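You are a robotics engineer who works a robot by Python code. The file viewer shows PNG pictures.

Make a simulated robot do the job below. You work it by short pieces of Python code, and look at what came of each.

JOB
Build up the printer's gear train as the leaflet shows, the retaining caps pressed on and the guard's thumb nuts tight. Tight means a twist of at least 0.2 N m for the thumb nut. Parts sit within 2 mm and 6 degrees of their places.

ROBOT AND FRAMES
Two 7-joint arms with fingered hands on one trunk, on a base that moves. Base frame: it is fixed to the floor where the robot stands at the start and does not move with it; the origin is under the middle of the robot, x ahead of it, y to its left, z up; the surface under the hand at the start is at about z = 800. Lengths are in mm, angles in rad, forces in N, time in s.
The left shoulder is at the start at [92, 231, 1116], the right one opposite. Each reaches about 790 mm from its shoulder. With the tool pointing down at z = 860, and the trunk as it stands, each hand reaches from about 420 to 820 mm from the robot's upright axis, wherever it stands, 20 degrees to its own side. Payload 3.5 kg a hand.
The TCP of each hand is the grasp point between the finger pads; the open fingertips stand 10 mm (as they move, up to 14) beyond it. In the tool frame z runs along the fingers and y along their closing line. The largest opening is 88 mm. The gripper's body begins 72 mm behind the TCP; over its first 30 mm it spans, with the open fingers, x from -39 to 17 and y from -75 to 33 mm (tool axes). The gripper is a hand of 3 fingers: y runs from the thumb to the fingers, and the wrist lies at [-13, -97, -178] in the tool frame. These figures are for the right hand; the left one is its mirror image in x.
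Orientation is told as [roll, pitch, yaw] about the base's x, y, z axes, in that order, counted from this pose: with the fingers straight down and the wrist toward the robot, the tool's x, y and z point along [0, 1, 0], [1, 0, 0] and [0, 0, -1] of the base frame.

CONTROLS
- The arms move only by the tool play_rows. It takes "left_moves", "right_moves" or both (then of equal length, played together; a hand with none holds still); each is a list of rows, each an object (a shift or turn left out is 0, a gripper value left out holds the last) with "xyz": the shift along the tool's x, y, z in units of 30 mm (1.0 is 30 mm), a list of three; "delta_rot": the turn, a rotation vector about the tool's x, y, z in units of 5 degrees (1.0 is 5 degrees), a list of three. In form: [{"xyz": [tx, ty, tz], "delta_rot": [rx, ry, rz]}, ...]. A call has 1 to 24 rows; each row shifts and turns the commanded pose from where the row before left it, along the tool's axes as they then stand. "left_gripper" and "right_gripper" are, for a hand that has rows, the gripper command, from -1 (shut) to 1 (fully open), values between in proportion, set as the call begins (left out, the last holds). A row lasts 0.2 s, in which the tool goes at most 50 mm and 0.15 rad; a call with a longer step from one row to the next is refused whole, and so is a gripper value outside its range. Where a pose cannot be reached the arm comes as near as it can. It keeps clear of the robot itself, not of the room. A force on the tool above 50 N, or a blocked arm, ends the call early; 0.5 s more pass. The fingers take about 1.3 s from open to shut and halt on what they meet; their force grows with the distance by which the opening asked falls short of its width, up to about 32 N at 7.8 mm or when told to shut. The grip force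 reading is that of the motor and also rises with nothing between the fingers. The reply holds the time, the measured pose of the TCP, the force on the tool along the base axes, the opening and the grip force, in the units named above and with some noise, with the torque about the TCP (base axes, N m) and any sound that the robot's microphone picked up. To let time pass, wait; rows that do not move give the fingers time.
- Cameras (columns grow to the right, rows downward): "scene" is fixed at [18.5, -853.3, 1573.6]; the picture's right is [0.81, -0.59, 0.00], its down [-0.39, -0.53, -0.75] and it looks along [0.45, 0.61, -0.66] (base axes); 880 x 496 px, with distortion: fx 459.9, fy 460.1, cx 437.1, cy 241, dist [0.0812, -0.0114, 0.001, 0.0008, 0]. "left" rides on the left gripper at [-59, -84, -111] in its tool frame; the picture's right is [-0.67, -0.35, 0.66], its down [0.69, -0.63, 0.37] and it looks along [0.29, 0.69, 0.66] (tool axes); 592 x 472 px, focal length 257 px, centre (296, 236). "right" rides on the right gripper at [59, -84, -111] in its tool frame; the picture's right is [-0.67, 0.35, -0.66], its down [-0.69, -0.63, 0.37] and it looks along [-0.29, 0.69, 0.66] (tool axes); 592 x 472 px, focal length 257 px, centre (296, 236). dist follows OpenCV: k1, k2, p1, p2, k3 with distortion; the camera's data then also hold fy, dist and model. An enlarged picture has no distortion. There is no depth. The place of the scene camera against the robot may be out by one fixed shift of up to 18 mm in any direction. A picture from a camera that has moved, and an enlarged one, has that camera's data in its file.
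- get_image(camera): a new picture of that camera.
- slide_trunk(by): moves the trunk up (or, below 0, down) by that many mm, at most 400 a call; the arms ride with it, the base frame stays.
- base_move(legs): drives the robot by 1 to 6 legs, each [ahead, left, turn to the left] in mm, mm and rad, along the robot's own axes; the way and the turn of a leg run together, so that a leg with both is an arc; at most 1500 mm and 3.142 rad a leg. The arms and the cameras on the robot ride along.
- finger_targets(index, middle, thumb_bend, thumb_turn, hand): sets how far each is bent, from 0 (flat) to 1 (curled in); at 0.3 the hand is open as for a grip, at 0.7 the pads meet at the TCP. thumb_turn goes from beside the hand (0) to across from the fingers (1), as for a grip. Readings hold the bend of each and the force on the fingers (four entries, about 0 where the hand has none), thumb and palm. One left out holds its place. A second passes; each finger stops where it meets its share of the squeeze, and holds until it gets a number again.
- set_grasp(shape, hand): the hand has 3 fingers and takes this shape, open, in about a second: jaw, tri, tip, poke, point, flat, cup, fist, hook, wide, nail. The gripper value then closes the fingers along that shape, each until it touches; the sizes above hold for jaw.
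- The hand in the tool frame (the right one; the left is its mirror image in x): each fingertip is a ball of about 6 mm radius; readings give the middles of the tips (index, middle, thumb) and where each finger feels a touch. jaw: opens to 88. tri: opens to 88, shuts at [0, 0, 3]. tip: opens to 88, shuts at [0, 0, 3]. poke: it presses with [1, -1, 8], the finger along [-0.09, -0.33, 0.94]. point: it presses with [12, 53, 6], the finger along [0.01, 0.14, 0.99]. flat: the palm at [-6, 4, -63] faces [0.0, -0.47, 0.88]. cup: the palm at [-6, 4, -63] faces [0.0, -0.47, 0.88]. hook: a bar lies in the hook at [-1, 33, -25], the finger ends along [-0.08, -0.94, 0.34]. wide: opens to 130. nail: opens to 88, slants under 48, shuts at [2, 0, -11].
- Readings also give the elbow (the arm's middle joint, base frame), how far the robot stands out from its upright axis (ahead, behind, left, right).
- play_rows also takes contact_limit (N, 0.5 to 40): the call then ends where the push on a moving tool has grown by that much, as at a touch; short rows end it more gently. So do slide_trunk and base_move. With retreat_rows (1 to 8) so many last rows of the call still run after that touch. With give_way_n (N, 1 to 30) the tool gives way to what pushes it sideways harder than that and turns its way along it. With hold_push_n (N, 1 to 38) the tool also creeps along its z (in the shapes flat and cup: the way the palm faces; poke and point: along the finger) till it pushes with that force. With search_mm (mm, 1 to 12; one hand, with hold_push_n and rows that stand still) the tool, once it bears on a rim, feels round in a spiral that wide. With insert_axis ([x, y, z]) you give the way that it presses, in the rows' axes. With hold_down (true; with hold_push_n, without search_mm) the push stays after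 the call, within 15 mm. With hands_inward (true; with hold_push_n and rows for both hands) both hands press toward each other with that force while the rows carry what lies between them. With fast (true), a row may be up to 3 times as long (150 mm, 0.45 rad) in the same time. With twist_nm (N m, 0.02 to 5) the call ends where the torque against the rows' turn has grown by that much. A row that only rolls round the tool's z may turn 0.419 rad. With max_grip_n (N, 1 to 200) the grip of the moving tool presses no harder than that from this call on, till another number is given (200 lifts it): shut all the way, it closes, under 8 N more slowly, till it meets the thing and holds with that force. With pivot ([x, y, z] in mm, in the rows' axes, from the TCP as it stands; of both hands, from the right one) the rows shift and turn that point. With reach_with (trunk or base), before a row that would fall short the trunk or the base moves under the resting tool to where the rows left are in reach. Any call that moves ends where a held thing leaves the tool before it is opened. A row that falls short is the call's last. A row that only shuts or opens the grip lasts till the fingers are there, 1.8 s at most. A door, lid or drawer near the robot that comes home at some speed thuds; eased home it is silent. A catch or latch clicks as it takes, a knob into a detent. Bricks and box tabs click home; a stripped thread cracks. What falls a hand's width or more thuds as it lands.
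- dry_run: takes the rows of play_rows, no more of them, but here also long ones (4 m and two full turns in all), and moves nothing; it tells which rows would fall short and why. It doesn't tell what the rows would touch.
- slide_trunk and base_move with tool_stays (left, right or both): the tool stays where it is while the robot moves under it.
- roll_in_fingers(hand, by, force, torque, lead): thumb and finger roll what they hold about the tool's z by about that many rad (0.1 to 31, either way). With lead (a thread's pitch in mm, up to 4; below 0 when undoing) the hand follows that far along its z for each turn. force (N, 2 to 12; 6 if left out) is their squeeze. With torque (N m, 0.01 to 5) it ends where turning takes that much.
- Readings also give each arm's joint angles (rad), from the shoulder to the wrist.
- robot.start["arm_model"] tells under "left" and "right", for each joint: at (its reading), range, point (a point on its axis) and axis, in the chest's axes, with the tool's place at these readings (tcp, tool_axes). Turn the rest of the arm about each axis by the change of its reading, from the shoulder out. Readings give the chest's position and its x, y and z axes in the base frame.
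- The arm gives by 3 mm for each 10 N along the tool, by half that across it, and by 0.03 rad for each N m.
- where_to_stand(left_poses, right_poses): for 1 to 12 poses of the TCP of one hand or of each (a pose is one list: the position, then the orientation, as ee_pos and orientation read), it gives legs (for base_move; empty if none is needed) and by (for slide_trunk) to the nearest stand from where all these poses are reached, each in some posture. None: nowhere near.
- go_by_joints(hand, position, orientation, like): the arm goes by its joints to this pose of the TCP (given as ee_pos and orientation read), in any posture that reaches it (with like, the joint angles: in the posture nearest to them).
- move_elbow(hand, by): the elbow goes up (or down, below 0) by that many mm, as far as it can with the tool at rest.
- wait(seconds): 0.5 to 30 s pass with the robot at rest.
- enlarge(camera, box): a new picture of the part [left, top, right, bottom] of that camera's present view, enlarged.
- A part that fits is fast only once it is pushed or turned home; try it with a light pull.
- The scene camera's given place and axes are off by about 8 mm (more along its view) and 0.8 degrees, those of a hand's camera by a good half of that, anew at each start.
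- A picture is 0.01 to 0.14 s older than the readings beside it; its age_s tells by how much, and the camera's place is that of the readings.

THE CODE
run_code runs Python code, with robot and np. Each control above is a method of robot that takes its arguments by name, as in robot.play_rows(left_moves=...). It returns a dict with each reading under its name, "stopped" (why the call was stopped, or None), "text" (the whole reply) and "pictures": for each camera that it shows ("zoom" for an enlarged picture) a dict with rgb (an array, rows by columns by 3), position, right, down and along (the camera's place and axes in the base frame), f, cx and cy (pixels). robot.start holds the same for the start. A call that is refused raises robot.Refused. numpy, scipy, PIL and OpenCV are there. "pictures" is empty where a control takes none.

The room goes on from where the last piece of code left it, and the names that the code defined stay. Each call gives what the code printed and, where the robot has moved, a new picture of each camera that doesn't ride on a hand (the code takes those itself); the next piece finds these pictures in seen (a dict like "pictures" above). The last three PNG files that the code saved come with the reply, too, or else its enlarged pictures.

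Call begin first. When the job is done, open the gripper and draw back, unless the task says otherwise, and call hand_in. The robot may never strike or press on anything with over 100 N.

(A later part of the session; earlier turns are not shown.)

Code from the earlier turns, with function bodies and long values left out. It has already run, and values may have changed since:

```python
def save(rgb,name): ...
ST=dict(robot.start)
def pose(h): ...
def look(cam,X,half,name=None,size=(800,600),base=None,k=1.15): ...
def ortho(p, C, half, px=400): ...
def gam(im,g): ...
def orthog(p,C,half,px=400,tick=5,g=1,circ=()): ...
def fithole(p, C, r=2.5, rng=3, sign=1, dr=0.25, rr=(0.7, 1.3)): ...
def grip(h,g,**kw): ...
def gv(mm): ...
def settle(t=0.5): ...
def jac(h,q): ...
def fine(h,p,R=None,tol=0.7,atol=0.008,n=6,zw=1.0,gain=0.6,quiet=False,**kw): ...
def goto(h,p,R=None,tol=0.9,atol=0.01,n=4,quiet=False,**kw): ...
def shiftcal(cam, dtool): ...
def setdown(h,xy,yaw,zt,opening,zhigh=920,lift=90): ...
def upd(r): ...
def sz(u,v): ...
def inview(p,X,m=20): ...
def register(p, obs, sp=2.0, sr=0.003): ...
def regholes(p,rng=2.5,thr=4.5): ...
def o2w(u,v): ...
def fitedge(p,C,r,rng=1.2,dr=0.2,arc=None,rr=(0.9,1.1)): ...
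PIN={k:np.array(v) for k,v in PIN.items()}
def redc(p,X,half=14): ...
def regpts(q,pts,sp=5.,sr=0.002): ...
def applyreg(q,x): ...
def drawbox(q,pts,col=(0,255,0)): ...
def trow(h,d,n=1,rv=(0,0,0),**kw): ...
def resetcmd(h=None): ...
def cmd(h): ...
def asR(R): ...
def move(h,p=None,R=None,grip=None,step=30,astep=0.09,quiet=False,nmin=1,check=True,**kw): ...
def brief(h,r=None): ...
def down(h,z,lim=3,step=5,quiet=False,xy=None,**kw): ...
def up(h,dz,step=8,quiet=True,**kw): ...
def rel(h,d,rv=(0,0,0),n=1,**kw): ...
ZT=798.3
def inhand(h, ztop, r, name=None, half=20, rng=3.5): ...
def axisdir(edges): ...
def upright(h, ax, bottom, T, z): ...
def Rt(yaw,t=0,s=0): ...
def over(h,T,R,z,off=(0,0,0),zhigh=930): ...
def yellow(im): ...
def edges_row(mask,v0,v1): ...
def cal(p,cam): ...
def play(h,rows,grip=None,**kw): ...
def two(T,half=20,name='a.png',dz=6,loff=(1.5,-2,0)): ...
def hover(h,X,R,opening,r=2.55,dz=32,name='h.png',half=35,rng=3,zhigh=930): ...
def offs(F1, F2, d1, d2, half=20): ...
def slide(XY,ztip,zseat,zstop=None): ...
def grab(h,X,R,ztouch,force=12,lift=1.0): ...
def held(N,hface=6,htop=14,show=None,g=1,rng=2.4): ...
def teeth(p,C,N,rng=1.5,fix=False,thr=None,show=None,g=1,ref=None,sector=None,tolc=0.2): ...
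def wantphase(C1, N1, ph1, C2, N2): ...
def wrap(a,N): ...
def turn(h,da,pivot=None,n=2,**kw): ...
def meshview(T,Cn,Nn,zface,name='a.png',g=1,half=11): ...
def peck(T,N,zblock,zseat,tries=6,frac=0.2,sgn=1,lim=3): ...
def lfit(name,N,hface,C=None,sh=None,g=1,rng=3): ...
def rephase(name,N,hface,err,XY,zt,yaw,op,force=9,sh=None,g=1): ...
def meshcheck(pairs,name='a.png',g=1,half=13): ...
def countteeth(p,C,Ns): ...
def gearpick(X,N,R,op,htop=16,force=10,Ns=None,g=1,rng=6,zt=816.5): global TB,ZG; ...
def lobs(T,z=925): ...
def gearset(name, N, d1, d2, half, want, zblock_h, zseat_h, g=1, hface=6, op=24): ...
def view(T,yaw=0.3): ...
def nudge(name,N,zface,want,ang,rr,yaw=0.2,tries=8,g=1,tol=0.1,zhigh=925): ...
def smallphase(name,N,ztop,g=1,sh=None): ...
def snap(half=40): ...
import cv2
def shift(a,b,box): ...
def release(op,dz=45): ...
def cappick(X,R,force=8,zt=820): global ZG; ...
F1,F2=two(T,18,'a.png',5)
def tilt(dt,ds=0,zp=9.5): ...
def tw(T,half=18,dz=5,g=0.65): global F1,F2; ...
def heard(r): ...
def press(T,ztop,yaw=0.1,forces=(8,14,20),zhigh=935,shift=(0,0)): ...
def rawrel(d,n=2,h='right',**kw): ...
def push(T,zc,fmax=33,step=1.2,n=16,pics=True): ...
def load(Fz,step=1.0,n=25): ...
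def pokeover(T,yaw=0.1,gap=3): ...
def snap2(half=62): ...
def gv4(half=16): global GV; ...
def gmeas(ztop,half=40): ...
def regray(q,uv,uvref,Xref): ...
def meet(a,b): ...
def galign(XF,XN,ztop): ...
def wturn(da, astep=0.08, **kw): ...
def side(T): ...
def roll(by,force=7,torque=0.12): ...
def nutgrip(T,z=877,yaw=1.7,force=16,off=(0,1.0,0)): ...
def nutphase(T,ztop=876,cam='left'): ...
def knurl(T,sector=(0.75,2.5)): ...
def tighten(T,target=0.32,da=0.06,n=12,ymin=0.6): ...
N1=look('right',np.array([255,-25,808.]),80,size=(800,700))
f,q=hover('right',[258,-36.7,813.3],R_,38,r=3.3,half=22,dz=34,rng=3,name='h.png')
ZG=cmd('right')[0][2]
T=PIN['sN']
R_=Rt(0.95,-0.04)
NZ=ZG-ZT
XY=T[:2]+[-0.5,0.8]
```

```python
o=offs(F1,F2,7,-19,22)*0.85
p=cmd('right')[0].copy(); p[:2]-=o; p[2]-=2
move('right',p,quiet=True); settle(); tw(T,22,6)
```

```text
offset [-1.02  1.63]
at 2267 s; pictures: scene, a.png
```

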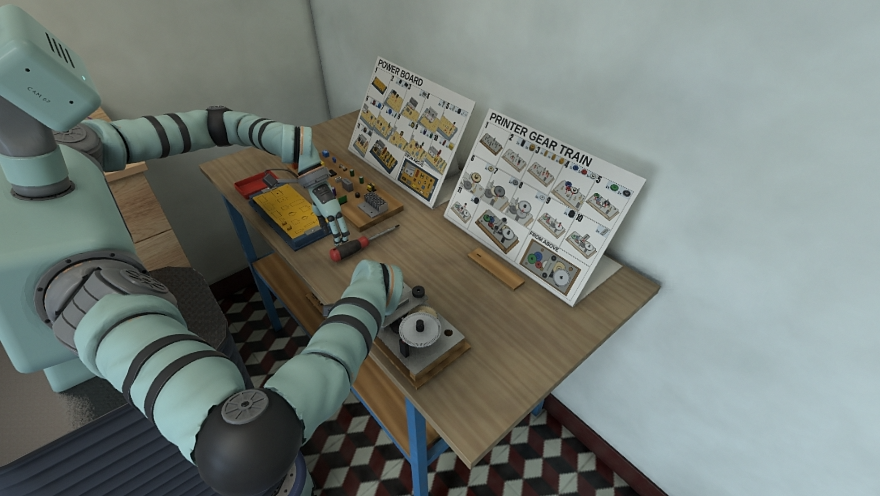

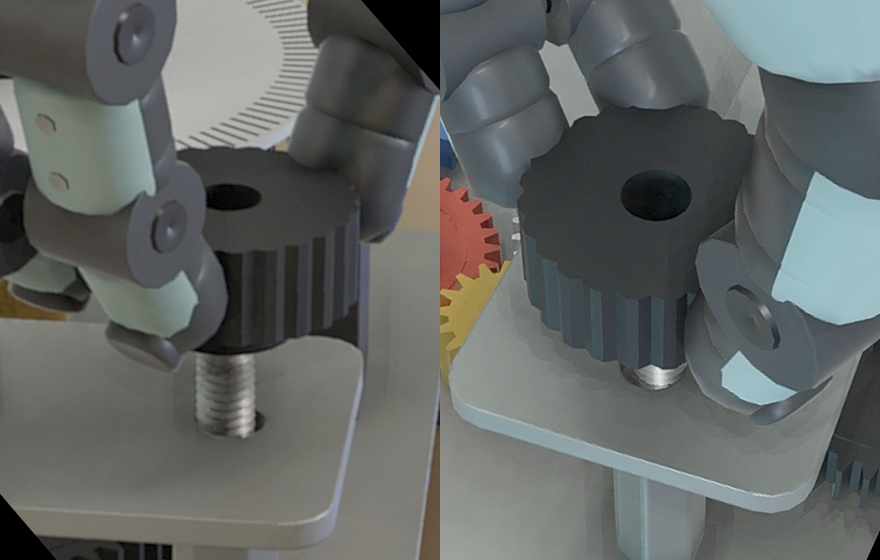

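```python
XY=cmd('right')[0][:2]+[0.2,-0.15]
r=down('right',874,lim=3,step=0.7,xy=XY); z=cmd('right')[0][2]
assert r['stopped'] and z<884.5, 'did not sink on the stud'
rel('right',(0,0,0.5)); settle()
r=wturn(0.75,astep=0.06,contact_limit=8)
r=wturn(-0.75,astep=0.06,hold_push_n=3,twist_nm=0.15)
for i in range(8):
    F=np.array(ST['right_wrist_force'])
    rawrel([0.08*F[0],0.08*F[1],0.7]); upd(robot.wait(seconds=0.5)); print(np.round(ST['right_wrist_force'],1),pose('right')[0])
    if ST['right_wrist_force'][2]<-2.5 or pose('right')[0][2]>z+2.5: break
tw(T,22,0)
```

```text
right pos=[ 278.6 -330.9  881.4] cmd=[ 276.9 -330.4  881.4] o=[-0.005, -0.035, 0.953] F=[-0.2 -0.2  0.4] open=18.0 gf=9.2 q=[ 0.8  1.7 -0.8  2.1  2.  -0.7 -0.2] stop=stopped in row 14 (right hand): the force on the tool changed by as much as
wturn [ 278.3 -330.4  881.7] [-0.003, -0.045, 1.698] F [-2.2, 1.0, -1.4] M [0.01, 0.01, -0.09] [] None
wturn [ 277.1 -329.8  881.9] [-0.005, -0.048, 0.956] F [-0.7, 0.7, 2.5] M [0.0, -0.02, 0.04] [] None
[-1.4  0.1  3. ] [ 277.1 -329.8  881.9]
[-0.6  0.9 -0.2] [ 277.4 -330.1  882.4]
[-0.8  0.2 -0.4] [ 278.5 -330.5  881.4]
[-0.9  0.6 -3.8] [ 276.4 -330.7  882.7]
at 2281 s; pictures: scene, a.png
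```

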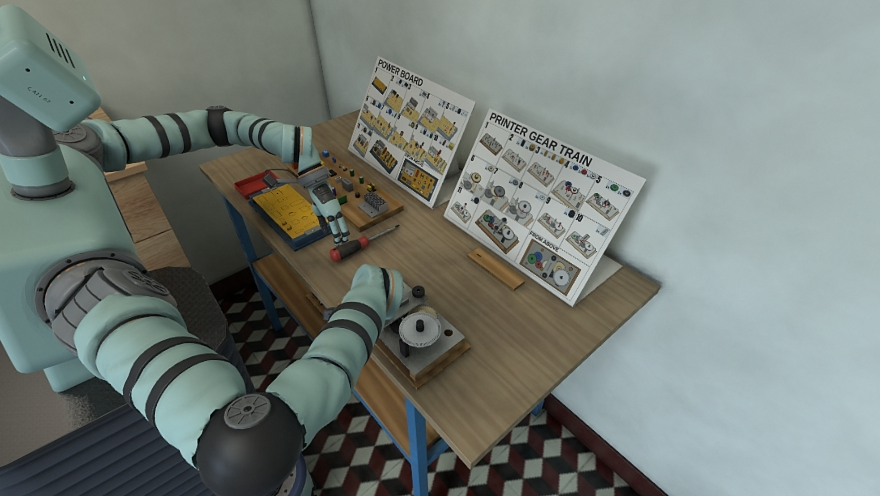

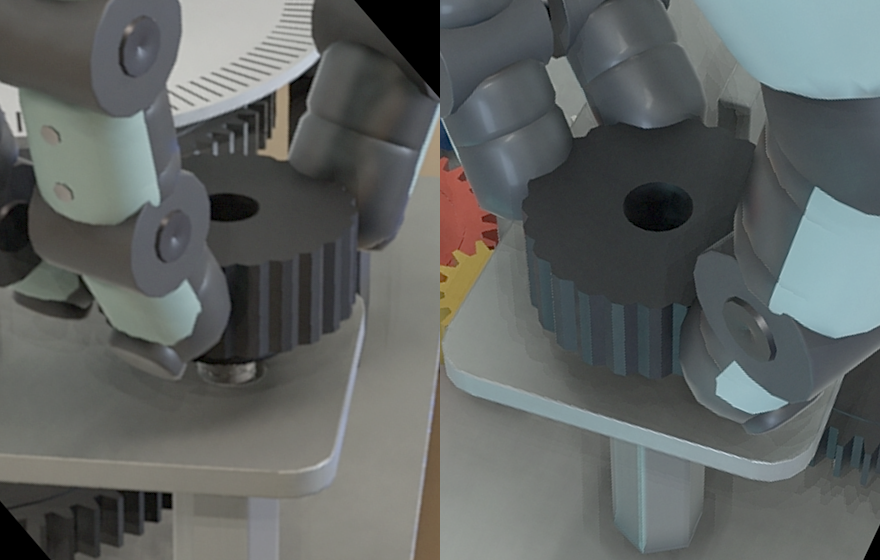

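```python
rawrel([0,0,-1.2]); settle(); resetcmd()
release(34,dz=32)
move('right',[T[0],T[1],918],Rt(1.35,0),quiet=True)
grip('right',1); settle()
upd(robot.set_grasp(shape='tip',hand='right')); grip('right',gv(36)); settle(); print(ST['right_fingertips'],ST['right_bend'])
S0=side(T)
r=down('right',895,lim=2,step=3,xy=T[:2],quiet=True); assert not r['stopped']
r=down('right',881.5,lim=2,step=1.5,xy=T[:2]); assert not r['stopped']; settle()
def roll(by,force=7):
    r=robot.roll_in_fingers(hand='right',by=by,force=force,lead=1.0); upd(r); resetcmd()
    L=r['text'].split('\n'); k=[i for i,l in enumerate(L) if l.startswith('chest axes')][0]
    print(pose('right')[0],ST['right_orientation'],ST['right_wrist_force'],ST['right_moment'],L[k+1:],r['stopped']); return r
r=roll(6.3)
if not r['stopped']: r=roll(6.3)
S1=side(T); save(gam(np.hstack([S0,S1]),0.6),'a.png')
```

```text
[[0.0, 23.3, 3.6], [-7.7, -3.9, -38.3], [0.1, -25.0, 2.1]] [0.53, 0.93, 0.54, 1.0]
right pos=[ 277.5 -329.6  880.9] cmd=[ 276.6 -329.8  881.3] o=[0.0, 0.003, 1.356] F=[0.3 0.  0.3] open=36.2 gf=0.0 q=[ 0.8  1.5 -0.7  2.   2.3 -1.1 -0.6] stop=None
[ 277.  -330.4  880.9] [0.0, 0.003, 1.356] [0.4, 0.5, -0.4] [-0.04, 0.0, 0.03] ['fingers rolled: 6.266', 'strokes: 9'] None
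[ 277.  -329.6  879.2] [0.0, 0.003, 1.356] [0.5, -0.6, -0.3] [0.04, 0.01, 0.04] ['fingers rolled: 6.266', 'strokes: 9'] None
at 2339 s; pictures: scene, a.png
```

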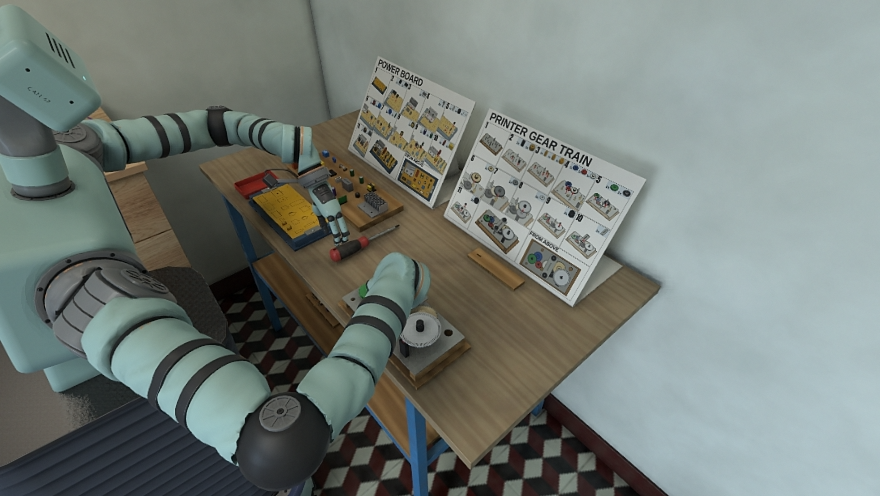

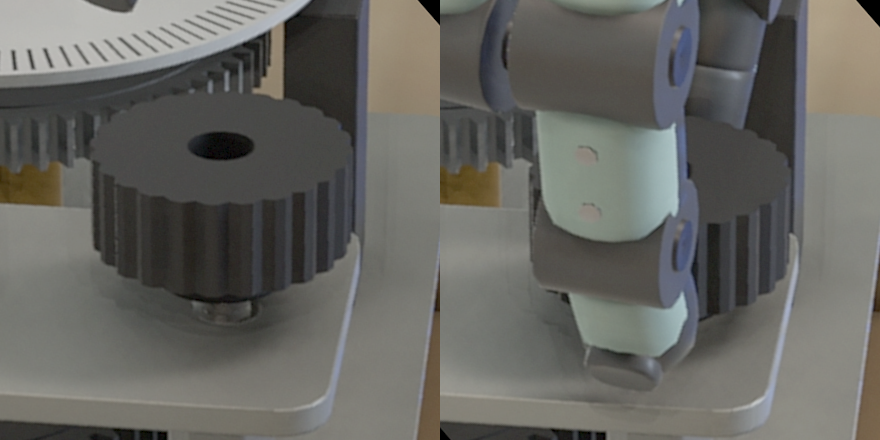

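```python
r=roll(4.9); S2=side(T)
if not r['stopped']: r=roll(1.4)
S3=side(T); save(gam(np.hstack([S1,S2,S3]),0.6),'a.png')
```

```text
[ 277.7 -330.5  878. ] [0.0, 0.003, 1.356] [-0.2, 0.1, -0.8] [0.02, -0.01, 0.04] ['fingers rolled: 4.939', 'strokes: 8'] None
[ 277.7 -330.5  878. ] [0.0, 0.003, 1.356] [0.2, -0.2, 0.4] [-0.01, 0.02, 0.04] ['fingers rolled: 1.379', 'strokes: 4'] None
at 2369 s; pictures: scene, a.png
```

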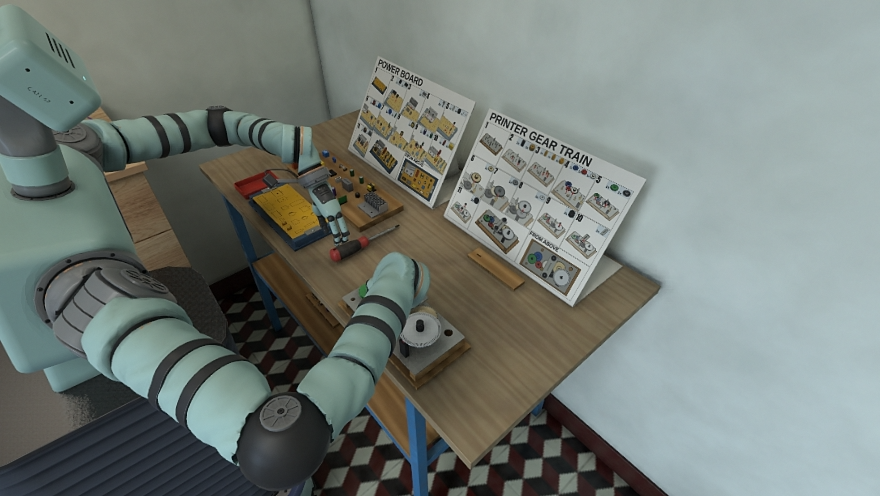

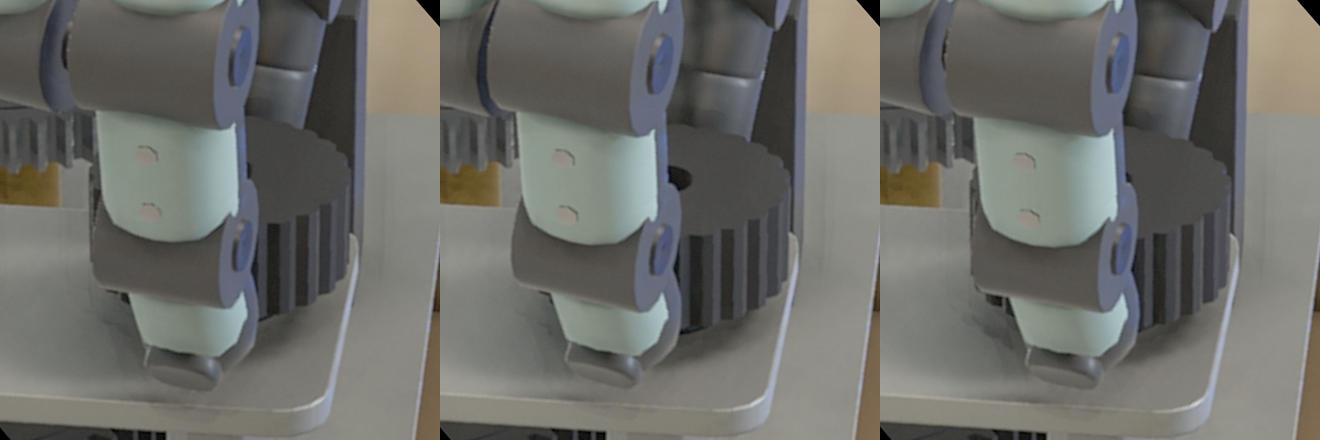

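```python
grip('right',gv(36)); settle()
r=up('right',38,step=4,contact_limit=5); assert not r['stopped']
grip('right',1); settle()
upd(robot.set_grasp(shape='tri',hand='right')); upd(robot.wait(seconds=0.5)); grip('right',gv(35)); settle(); print(ST['right_fingertips'])
def topview(T):
    move('right',[T[0]+15,T[1]-20,925],Rt(0.5,0),quiet=True); settle()
    q=look('right',T+[0,0,5],20); f=fithole(q['raw'],T+[0,0,5],3.3,4,rr=(0.95,1.05)); print(f)
    return gam(ortho(q['raw'],f[0],16,500),0.6)
MA=topview(T); SA=side(T)
move('right',[T[0],T[1],925],Rt(1.7,-0.02),quiet=True)
nutgrip(T,z=876,yaw=1.7,force=26,off=(0,0,0)); print(knurl(T))
def tighten(T,target=0.28,da=0.06,n=12,ymin=0.6,hold=2):
    log=[]
    for i in range(n):
        R=pose('right')[1]; w=R.T@np.array([0,0,-da/2])
        r=robot.play_rows(right_moves=[{'delta_rot':list(map(float,w/np.radians(5)))}]*2); upd(r); h=heard(r)
        M=ST['right_moment'][2]
        print(i,ST['right_orientation'][2],'Mz',M,'F',ST['right_wrist_force'],'gf',ST['right_grasp_force'],'nut',*knurl(T),'thumb',ST['right_fingertips'][2],h,r['stopped']); log.append(M)
        if h or r['stopped'] or M>=target or ST['right_orientation'][2]<ymin or np.linalg.norm(ST['right_wrist_force'])>10 or sum(m>=0.235 for m in log)>=hold+1: break
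    resetcmd(); return log
log=tighten(T,n=12,ymin=1.02)
K2=look('right',T+[0,0,3],22,size=(440,440))['rgb']
save(gam(np.hstack([K2,SA,side(T)]),0.55),'a.png'); print(ST['right_fingertips'],ST['right_finger forces'])
```

```text
[[7.2, 24.7, 2.8], [-7.4, 23.5, 3.0], [0.0, -23.7, 3.2]]
(array([ 277.1, -330.1,  876. ]), np.float64(3.2674999999999996), np.float32(3.3123848))
grip [ 276.5 -329.4  876.9] 15.0 26.1 [1.7, -2.1, 0.2] [0.02, 0.0, -0.02] [[7.7, 14.1, 3.1], [-7.8, 14.4, 2.5], [1.1, -15.8, 2.3]] [[7.7, 11.4, 3.0], [-5.4, 10.9, 3.7], [-0.1, -12.1, 1.3]]
(np.float64(0.007), np.float64(0.05))
0 1.64 Mz 0.05 F [0.1, -2.0, -0.2] gf 26.3 nut 0.045 0.11 thumb [-0.1, -15.4, 1.6] [] None
1 1.581 Mz 0.08 F [-1.1, -0.4, -0.4] gf 26.4 nut 0.019 0.11 thumb [-2.1, -16.2, 2.5] [] None
2 1.522 Mz 0.07 F [-4.1, -3.1, -1.4] gf 26.1 nut -0.024 0.15 thumb [-3.1, -15.6, 1.3] [] None
3 1.46 Mz 0.09 F [-2.3, -0.6, 0.0] gf 25.9 nut 0.097 0.11 thumb [-0.5, -15.7, 1.9] [] None
4 1.402 Mz 0.09 F [-3.2, -2.2, 0.0] gf 26.0 nut 0.014 0.15 thumb [-0.2, -15.4, 2.2] [] None
5 1.342 Mz 0.1 F [-0.9, -0.2, 0.7] gf 26.0 nut -0.042 0.14 thumb [-0.2, -15.4, 2.2] [] None
6 1.28 Mz 0.13 F [-0.1, 1.1, 0.1] gf 25.7 nut -0.095 0.21 thumb [-0.2, -15.4, 2.2] [] None
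7 1.223 Mz 0.1 F [-0.5, 0.0, 0.8] gf 26.2 nut 0.092 0.17 thumb [-0.2, -15.4, 2.2] [] None
8 1.161 Mz 0.06 F [0.5, -0.4, -0.7] gf 26.0 nut 0.094 0.23 thumb [-2.8, -15.3, 1.9] [] None
9 1.105 Mz 0.15 F [-1.3, -0.5, 0.9] gf 25.9 nut 0.022 0.18 thumb [-1.0, -16.2, 1.8] [] None
10 1.047 Mz 0.13 F [-1.2, 0.4, -0.9] gf 26.3 nut -0.092 0.14 thumb [-0.1, -15.8, 1.7] [] None
11 0.989 Mz 0.15 F [-1.7, 0.2, -0.3] gf 25.6 nut 0.106 0.1 thumb [-0.1, -15.8, 1.7] [] None
[[7.3, 13.5, 3.2], [-8.6, 14.0, 2.9], [-0.1, -15.8, 1.7]] [16.7, 11.8, 0.0, 0.0, 24.6, 0.0]
at 2408 s; pictures: scene, a.png
```

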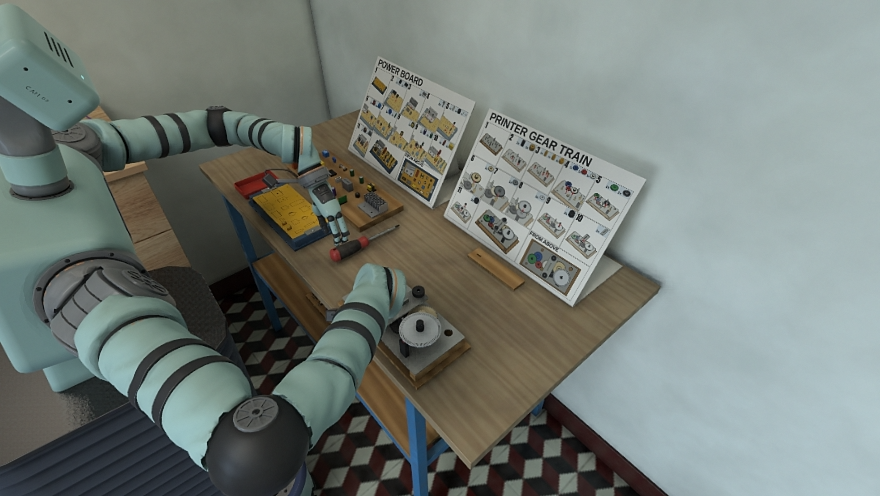

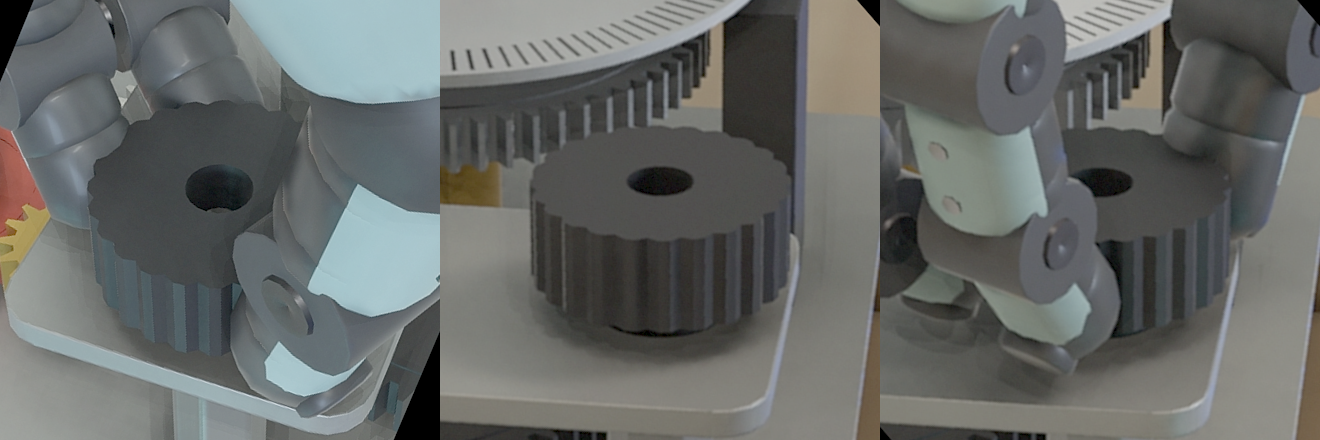

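```python
def regrip(T,yaw=1.7,force=28,z=876):
    grip('right',gv(35)); settle(); resetcmd()
    r=up('right',20,step=4,contact_limit=5)
    if r['stopped']: print(r['stopped']); assert 'left the tool' in r['stopped']; resetcmd(); up('right',20,step=4,contact_limit=5)
    move('right',[T[0],T[1],cmd('right')[0][2]+4],Rt(yaw,-0.02),quiet=True)
    nutgrip(T,z=z,yaw=yaw,force=force,off=(0,0,0)); print(knurl(T))
regrip(T)
log=tighten(T,n=12,ymin=1.02)
K2=look('right',T+[0,0,3],22,size=(440,440))['rgb']
save(gam(np.hstack([K2,side(T)]),0.55),'a.png'); print(ST['right_fingertips'],ST['right_finger forces'])
```

```text
grip [ 275.  -329.7  875.7] 14.6 27.9 [-3.2, -3.9, -0.1] [-0.01, 0.0, 0.05] [[7.4, 12.4, 2.9], [-13.9, 12.1, 1.8], [0.3, -14.8, 2.5]] [[5.9, 11.3, 2.4], [-11.9, 8.7, 1.9], [-2.0, -12.2, 1.7]]
(np.float64(-0.074), np.float64(0.23))
0 1.645 Mz 0.17 F [-5.7, -0.3, 0.0] gf 27.9 nut -0.088 0.15 thumb [-1.2, -15.2, 2.5] [] None
1 1.587 Mz 0.13 F [-6.8, -1.0, 0.3] gf 28.3 nut -0.101 0.16 thumb [-1.8, -16.1, 1.7] [] None
2 1.532 Mz 0.13 F [-6.9, -0.2, 0.3] gf 28.2 nut -0.032 0.04 thumb [-3.6, -15.5, 2.3] [] None
3 1.466 Mz 0.16 F [-8.5, 1.9, 0.3] gf 28.3 nut -0.024 0.13 thumb [-4.8, -16.0, 1.6] [] None
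4 1.411 Mz 0.15 F [-8.1, 1.6, 0.2] gf 27.9 nut -0.03 0.18 thumb [-5.7, -16.4, 1.8] [] None
5 1.346 Mz 0.18 F [-6.1, 0.1, 0.1] gf 28.0 nut 0.115 0.11 thumb [-5.2, -16.6, 2.3] [] None
6 1.286 Mz 0.18 F [-6.4, 0.5, 0.3] gf 27.8 nut 0.008 0.04 thumb [-5.2, -16.6, 2.3] [] None
7 1.236 Mz 0.12 F [-5.6, 2.4, -1.6] gf 27.7 nut 0.066 0.04 thumb [-3.2, -16.4, 1.4] [] None
8 1.174 Mz 0.2 F [-3.8, 2.3, 0.1] gf 27.9 nut 0.053 0.11 thumb [-2.8, -16.6, 2.2] [] None
9 1.109 Mz 0.21 F [-4.9, 3.5, 0.3] gf 28.4 nut 0.001 0.14 thumb [-2.8, -16.6, 2.2] [] None
10 1.049 Mz 0.21 F [-4.7, 3.7, -0.2] gf 27.9 nut -0.056 0.14 thumb [-2.8, -16.6, 2.2] [] None
11 0.99 Mz 0.25 F [-5.0, 3.7, 0.3] gf 28.0 nut -0.081 0.1 thumb [-4.2, -16.4, 1.1] [] None
[[3.9, 12.8, 2.7], [-12.0, 11.5, 2.6], [-4.2, -16.4, 1.1]] [20.5, 14.5, 0.0, 0.0, 27.7, 0.1]
at 2428 s; pictures: scene, a.png
```

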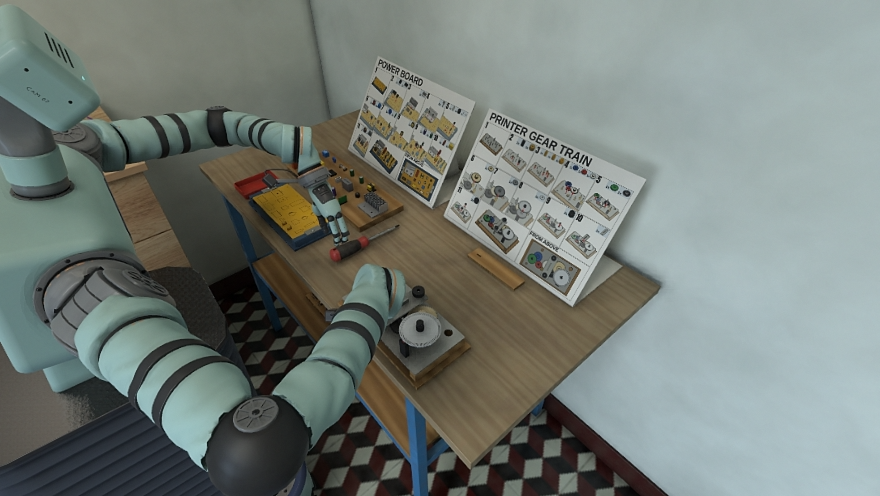

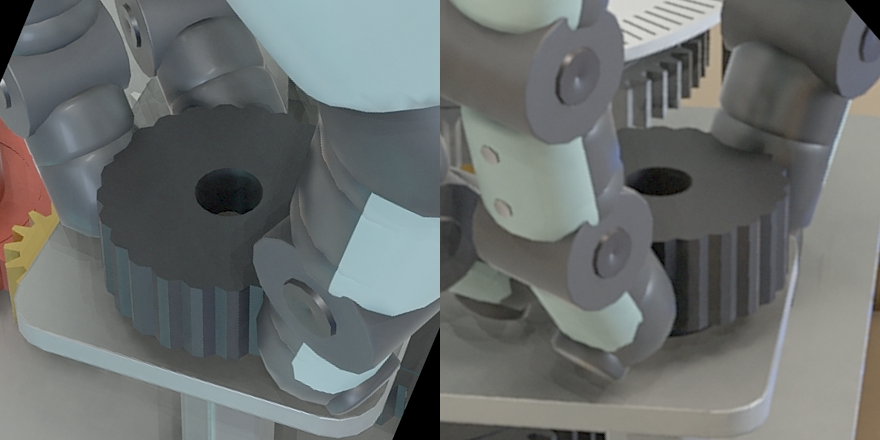

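```python
def nutgrip(T,z=877,yaw=1.7,force=16,off=(0,0,0)):
    R=Rt(yaw,-0.02); XY=T[:2]+(R@np.array(off,float))[:2]
    move('right',[*XY,cmd('right')[0][2]],R,quiet=True)
    if cmd('right')[0][2]>z+20: r=down('right',z+18,lim=2,step=5,xy=XY,quiet=True); assert not r['stopped']
    r=down('right',z,lim=2,step=2,xy=XY,quiet=True); assert not r['stopped']
    grip('right',-1,max_grip_n=8); settle(); upd(robot.wait(seconds=0.5)); print('light',pose('right')[0],ST['right_wrist_force'],ST['right_fingertips'])
    grip('right',-1,max_grip_n=force); settle(); upd(robot.wait(seconds=0.5))
    print('grip',pose('right')[0],ST['right_opening'],ST['right_grasp_force'],ST['right_wrist_force'],ST['right_moment'],ST['right_fingertips'],ST.get('right_touch'))
regrip(T+[0.7,0,0],force=28)
log=tighten(T,target=0.31,n=11,ymin=1.02,hold=4)
K2=look('right',T+[0,0,3],22,size=(440,440))['rgb']
save(gam(np.hstack([K2,side(T)]),0.55),'a.png'); print(ST['right_fingertips'],ST['right_finger forces'])
```

```text
light [ 277.5 -330.5  877.3] [-1.0, -0.7, -1.2] [[7.3, 14.8, 2.7], [-8.2, 15.1, 3.5], [0.3, -16.8, 2.0]]
grip [ 278.4 -329.4  876.3] 14.4 28.8 [3.6, 0.3, -0.2] [-0.01, 0.01, -0.1] [[9.6, 13.7, 3.2], [-7.1, 13.8, 2.6], [-0.2, -14.8, 2.4]] [[8.4, 11.4, 3.0], [-4.8, 12.7, 2.2], [-0.1, -12.2, 3.2]]
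(np.float64(0.033), np.float64(0.04))
0 1.635 Mz -0.06 F [2.8, -0.4, 1.5] gf 28.5 nut 0.048 0.14 thumb [0.0, -15.3, 2.1] [] None
1 1.576 Mz 0.02 F [2.2, -1.5, -0.4] gf 28.2 nut 0.026 0.11 thumb [0.0, -15.3, 2.1] [] None
2 1.511 Mz 0.06 F [-0.2, -0.6, -0.4] gf 28.4 nut 0.018 0.12 thumb [-1.9, -15.1, 2.1] [] None
3 1.459 Mz 0.16 F [-1.0, -0.6, 0.5] gf 28.1 nut -0.041 0.2 thumb [-1.9, -15.1, 2.1] [] None
4 1.399 Mz 0.22 F [2.8, -2.3, 0.3] gf 28.3 nut -0.066 0.14 thumb [-1.9, -15.1, 2.1] [] None
5 1.333 Mz 0.21 F [3.0, 1.3, -0.3] gf 28.3 nut -0.079 0.13 thumb [-1.9, -15.1, 2.1] [] None
6 1.281 Mz 0.24 F [3.5, -1.3, 0.1] gf 27.9 nut 0.054 0.15 thumb [0.3, -15.7, 2.2] [] None
7 1.218 Mz 0.24 F [8.0, -1.2, 0.4] gf 27.8 nut -0.09 0.2 thumb [5.2, -15.9, 2.1] [] None
8 1.162 Mz 0.02 F [6.2, 12.8, 0.0] gf 28.0 nut -0.1 0.11 thumb [14.0, 10.3, -6.7] [] stopped in row 2 (right hand): the held thing left the tool; the commanded pose is now the measured one
[[8.1, 6.8, 0.6], [-5.2, 8.3, 1.4], [14.0, 10.3, -6.7]] [0.1, 13.7, 0.0, 0.0, 0.0, 0.1]
at 2450 s; pictures: scene, a.png
```

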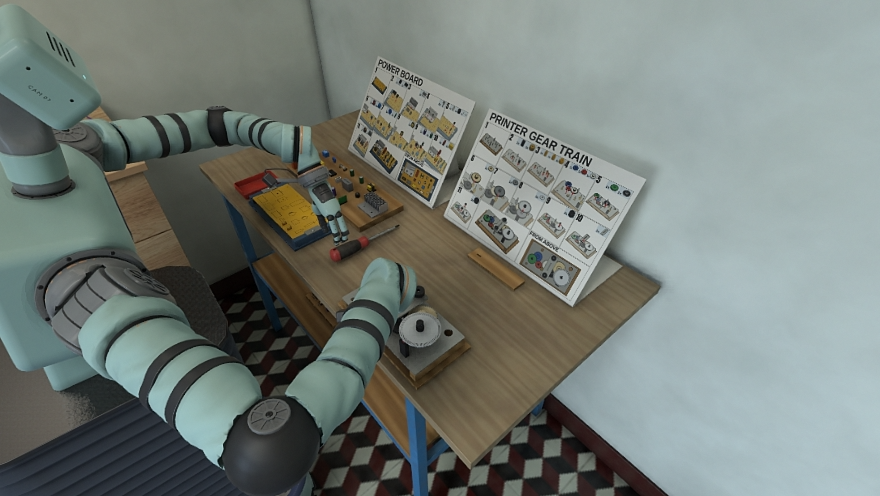

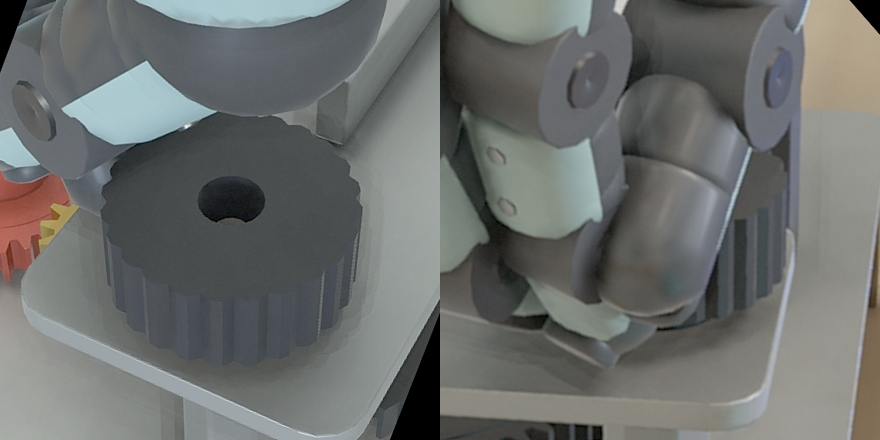

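```python
rawrel([1.8,3.6,0],n=3); settle(); resetcmd()
r=up('right',35,step=3,contact_limit=8); print(r['stopped'])
grip('right',1); settle(); upd(robot.wait(seconds=1)); print(ST['right_fingertips'],ST['right_bend'])
MB=topview(T); SB=side(T)
grip('right',gv(35))
def zero(n=8):
    v=[]
    for i in range(n): upd(robot.wait(seconds=0.5)); v.append(ST['right_moment'][2])
    return round(np.mean(v),3),round(np.std(v),3)
for yw in (1.1,1.4,1.7):
    move('right',[T[0],T[1],905],Rt(yw,-0.02),quiet=True); settle(); print(yw,zero())
save(np.hstack([MA,MB,cv2.resize(gam(SB,0.55),(500,500))]),'a.png')
```

```text
None
[[7.5, 48.9, 1.5], [-7.2, 49.8, 3.4], [0.2, -49.4, 0.4]] [0.3, 0.3, 0.33, 0.97]
(array([ 276.45, -328.75,  876.  ]), np.float64(3.565), np.float32(3.1056213))
1.1 (np.float64(-0.006), np.float64(0.032))
1.4 (np.float64(0.0), np.float64(0.019))
1.7 (np.float64(0.001), np.float64(0.021))
at 2486 s; pictures: scene, a.png
```

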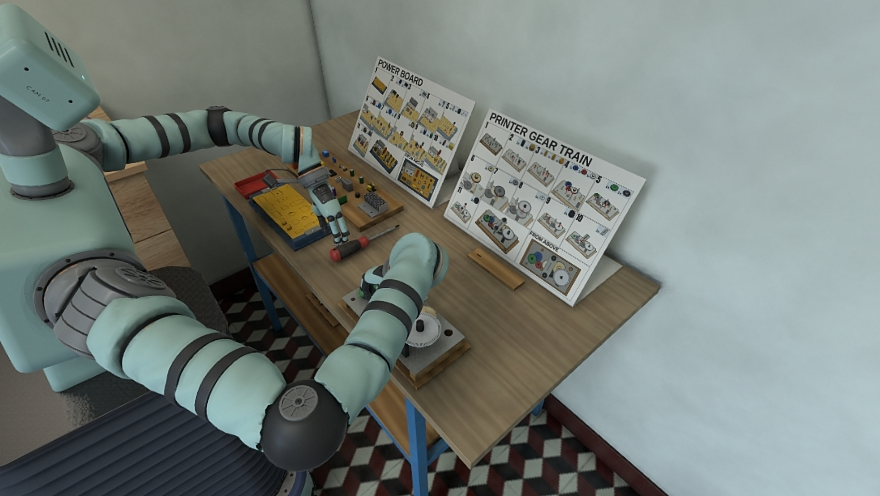

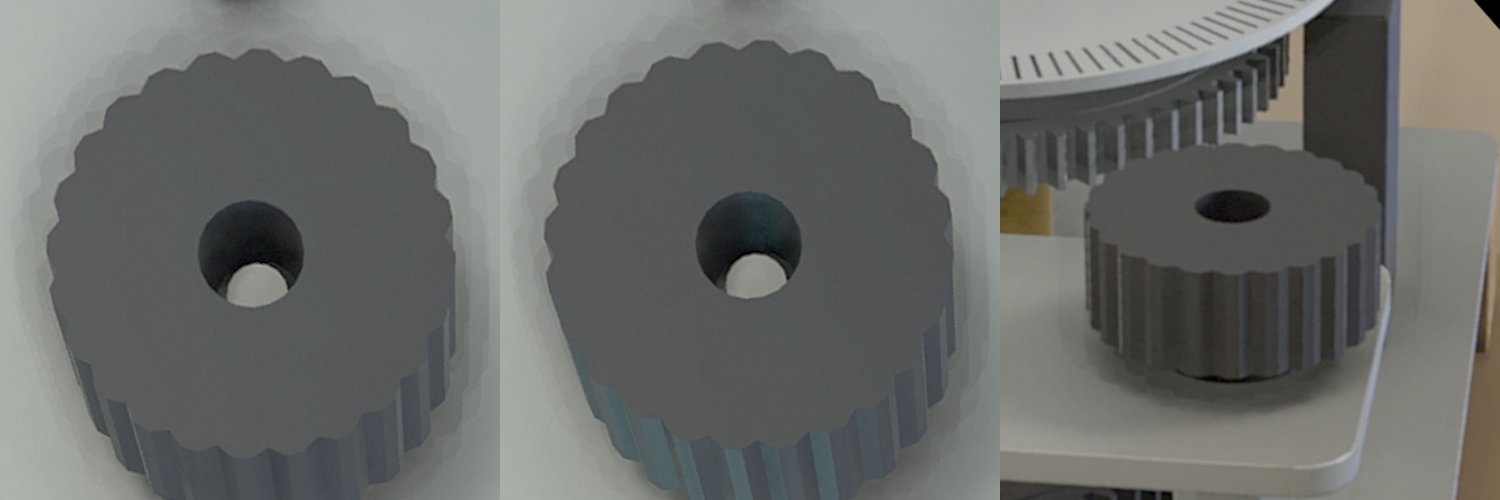

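```python
def tighten(T,target=0.33,da=0.06,n=12,ymin=0.6):
    log=[]; x0=ST['right_fingertips'][2][0]
    for i in range(n):
        R=pose('right')[1]; w=R.T@np.array([0,0,-da/2])
        r=robot.play_rows(right_moves=[{'delta_rot':list(map(float,w/np.radians(5)))}]*2); upd(r); h=heard(r)
        M=ST['right_moment'][2]; Ft=pose('right')[1].T@np.array(ST['right_wrist_force']); tips=ST['right_fingertips']
        print(i,ST['right_orientation'][2],'Mz',M,'Ftool',Ft.round(1),'gf',ST['right_grasp_force'],'nut',*knurl(T),'x',[t[0] for t in tips],h,r['stopped']); log.append(M)
        if h or r['stopped'] or np.mean(log[-2:])>=target or ST['right_orientation'][2]<ymin or np.linalg.norm(Ft)>9 or tips[2][0]>3: break
    resetcmd(); return log
nutgrip(T,z=876,yaw=1.7,force=19); print(knurl(T))
log=tighten(T,n=11,ymin=1.02)
K2=look('right',T+[0,0,3],22,size=(440,440))['rgb']
save(gam(np.hstack([K2,side(T)]),0.55),'a.png'); print(ST['right_fingertips'],ST['right_finger forces'])
```

```text
light [ 276.9 -331.1  875.7] [-0.2, -1.1, -0.1] [[6.8, 16.8, 3.2], [-7.0, 16.3, 3.3], [1.0, -16.4, 2.0]]
grip [ 276.8 -331.3  875.6] 18.2 19.0 [-0.9, -2.2, -0.5] [0.0, 0.03, 0.03] [[7.8, 15.0, 3.0], [-8.3, 15.4, 2.9], [0.1, -14.9, 2.1]] [[5.4, 12.1, 2.3], [-7.1, 12.0, 3.2], [-0.6, -11.6, 2.1]]
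(np.float64(-0.034), np.float64(0.08))
0 1.644 Mz 0.15 Ftool [ 0.9 -0.8 -0. ] gf 19.4 nut -0.024 0.09 x [7.8, -8.3, -1.5] [] None
1 1.588 Mz 0.18 Ftool [ 3.3 -1.4 -0.6] gf 19.5 nut -0.035 0.1 x [8.9, -7.9, -2.0] [] None
2 1.524 Mz 0.13 Ftool [ 5.2 -1.4 -1.6] gf 18.8 nut -0.046 0.2 x [7.8, -7.9, 0.9] [] None
3 1.47 Mz 0.16 Ftool [ 5.7 -0.3 -0.4] gf 19.0 nut -0.073 0.18 x [7.8, -7.9, 0.9] [] None
4 1.403 Mz 0.11 Ftool [ 1.4 -0.1  0.4] gf 19.2 nut -0.064 0.11 x [7.8, -7.9, 0.3] [] None
5 1.345 Mz 0.14 Ftool [ 3.4 -1.8 -0.9] gf 18.8 nut -0.056 0.07 x [7.8, -7.9, 0.3] [] None
6 1.288 Mz 0.15 Ftool [ 2.5 -0.4 -0.9] gf 19.0 nut -0.063 0.11 x [7.8, -7.9, -1.2] [] None
7 1.224 Mz 0.16 Ftool [ 4.6 -0.9  0.3] gf 19.0 nut -0.068 0.13 x [7.8, -7.9, -2.3] [] None
8 1.164 Mz 0.24 Ftool [ 3.4 -0.3 -0.3] gf 19.0 nut -0.1 0.17 x [7.8, -7.9, -2.3] [] None
9 1.107 Mz 0.29 Ftool [ 3.9 -1.   0.7] gf 19.2 nut -0.111 0.15 x [7.8, -7.9, -2.3] [] None
10 1.049 Mz 0.32 Ftool [ 3.8 -0.8  1.7] gf 18.5 nut 0.076 0.17 x [7.5, -7.9, -2.3] [] None
[[7.5, 14.3, 2.8], [-7.9, 15.5, 2.5], [-2.3, -15.7, 1.2]] [14.4, 8.6, 0.0, 0.0, 19.7, 0.1]
at 2502 s; pictures: scene, a.png
```

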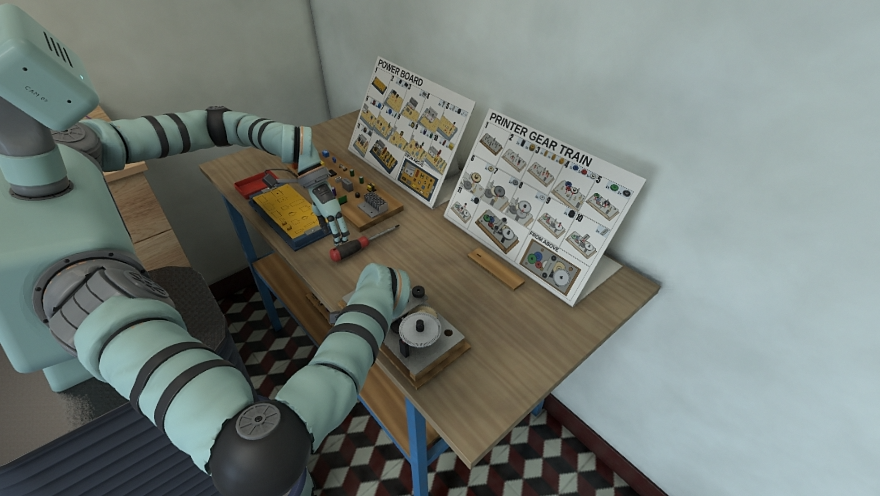

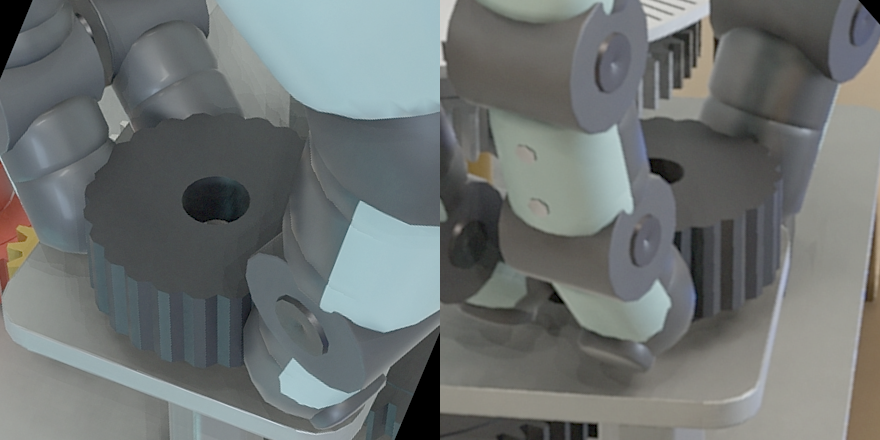

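```python
print(zero(6),knurl(T),ST['right_finger forces'],ST.get('right_touch'))
log=tighten(T,da=0.04,n=2,ymin=0.96,target=0.36)
print(zero(6),knurl(T),ST['right_finger forces'],ST.get('right_touch'))
q=look('left',T+[12,0,0],35,'a.png')
```

```text
(np.float64(0.075), np.float64(0.051)) (np.float64(0.075), np.float64(0.31)) [10.0, 8.9, 0.0, 0.0, 12.0, 0.0] [[6.6, 6.9, 2.6], [-7.4, 8.9, 3.1], [8.4, 3.4, 1.2]]
0 0.998 Mz 0.11 Ftool [10.4 12.2  0.1] gf 19.4 nut 0.039 0.27 x [5.8, -7.8, 12.1] [] None
(np.float64(0.087), np.float64(0.014)) (np.float64(0.044), np.float64(0.24)) [10.5, 9.0, 0.0, 0.0, 12.2, 0.0] [[6.5, 7.3, 3.5], [-6.8, 9.1, 2.4], [7.9, 3.3, 1.1]]
at 2509 s; pictures: scene, a.png
```

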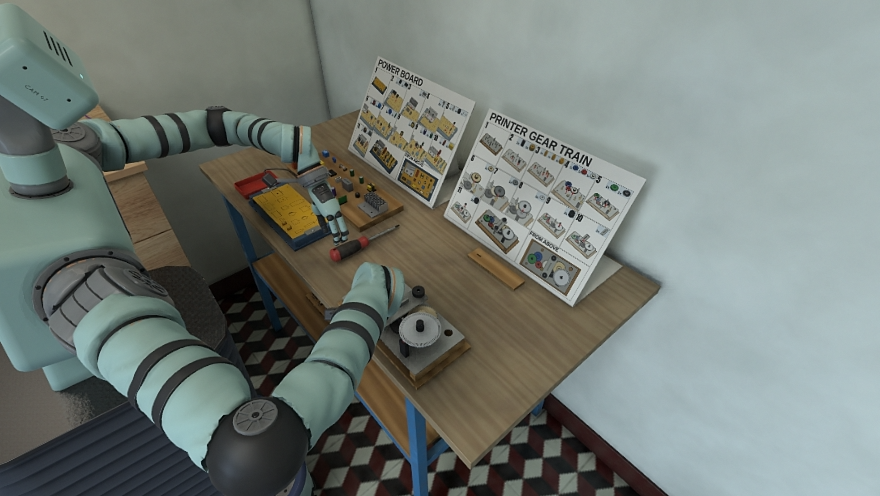

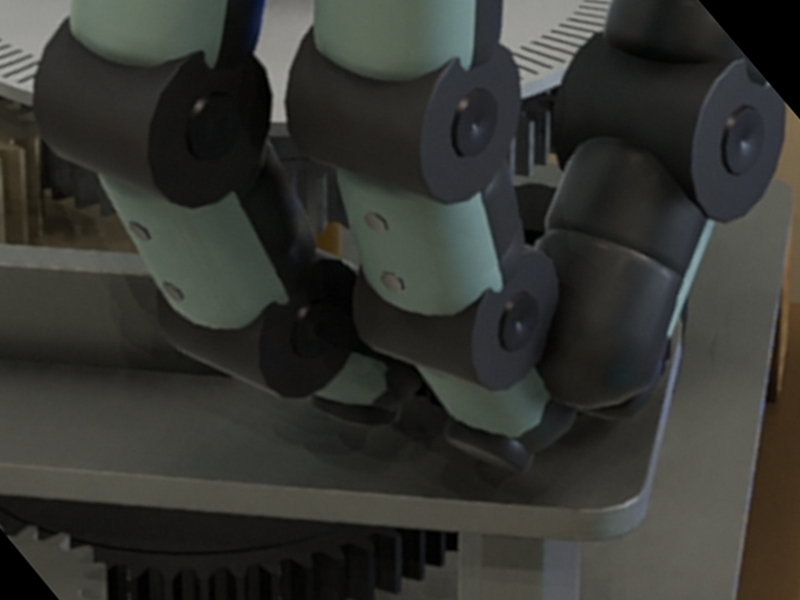

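```python
F=np.array(ST['right_wrist_force']); F[2]=0; rawrel(F/np.linalg.norm(F)*4,n=3); settle(); resetcmd()
r=up('right',35,step=3,contact_limit=10); print(r['stopped'])
grip('right',1); settle(); upd(robot.wait(seconds=1)); print(ST['right_fingertips'],ST['right_bend'])
MC=topview(T)
grip('right',gv(35))
move('right',[T[0],T[1],925],Rt(1.7,-0.02),quiet=True)
def stroke(T,tw_=0.33,ang=0.54,force=25,yaw=1.7,off=(0,0,0),z=876):
    nutgrip(T,z=z,yaw=yaw,force=force,off=off); m0=ST['right_moment'][2]
    R=pose('right')[1]; n=int(round(ang/0.09)); w=R.T@np.array([0,0,-ang/n])
    r=robot.play_rows(right_moves=[{'delta_rot':list(map(float,w/np.radians(5)))}]*n,twist_nm=tw_)
    r2=robot.play_rows(right_moves=[{'xyz':[0,0,0]}],right_gripper=float(gv(38)))
    print('start Mz',m0,'end yaw',r['right_orientation'][2],'Mz',r['right_moment'][2],'F',r['right_wrist_force'],'tips',r['right_fingertips'],heard(r),r['stopped'])
    upd(r2); settle(); resetcmd(); print('open',ST['right_opening'],ST['right_fingertips'],ST['right_wrist_force'],heard(r2))
    r3=up('right',30,step=4,contact_limit=6)
    if r3['stopped']: print(r3['stopped']); assert 'left the tool' in r3['stopped']; resetcmd(); up('right',30,step=4,contact_limit=6)
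    return r
r=stroke(T)
MD=topview(T); save(np.hstack([MB,MC,MD]),'a.png')
```

```text
stopped in row 4 (right hand): the force on the tool changed by as much as was asked; the commanded pose now lies on the row's line, as far along as the tool got
[[7.8, 49.9, 2.0], [-7.3, 50.4, 3.4], [-0.6, -50.7, 0.9]] [0.31, 0.3, 0.29, 0.97]
(array([ 277.9 , -328.55,  876.  ]), np.float64(3.25875), np.float32(3.1715672))
light [ 276.2 -330.2  875.7] [1.3, 1.0, 1.1] [[6.7, 14.8, 4.6], [-7.7, 15.2, 3.0], [0.1, -16.3, 1.9]]
grip [ 276.4 -330.2  875.7] 15.6 17.4 [0.6, 0.4, 0.1] [-0.02, 0.02, 0.04] [[8.1, 14.2, 2.7], [-7.1, 14.9, 3.1], [0.6, -15.7, 3.2]] [[5.5, 11.4, 3.3], [-6.4, 12.9, 2.2], [-0.7, -12.6, 3.3]]
start Mz 0.04 end yaw 1.169 Mz 0.3 F [-7.1, 3.5, 1.9] tips [[8.2, 11.3, 3.0], [-7.3, 15.1, 3.9], [-0.2, -15.0, 2.3]] [] None
open 38.1 [[8.1, 25.1, 3.6], [-7.1, 24.6, 3.0], [-0.9, -26.3, 2.6]] [-0.4, 0.0, 0.0] []
(array([ 276.4 , -328.75,  876.  ]), np.float64(3.20875), np.float32(3.0881844))
at 2545 s; pictures: scene, a.png
```

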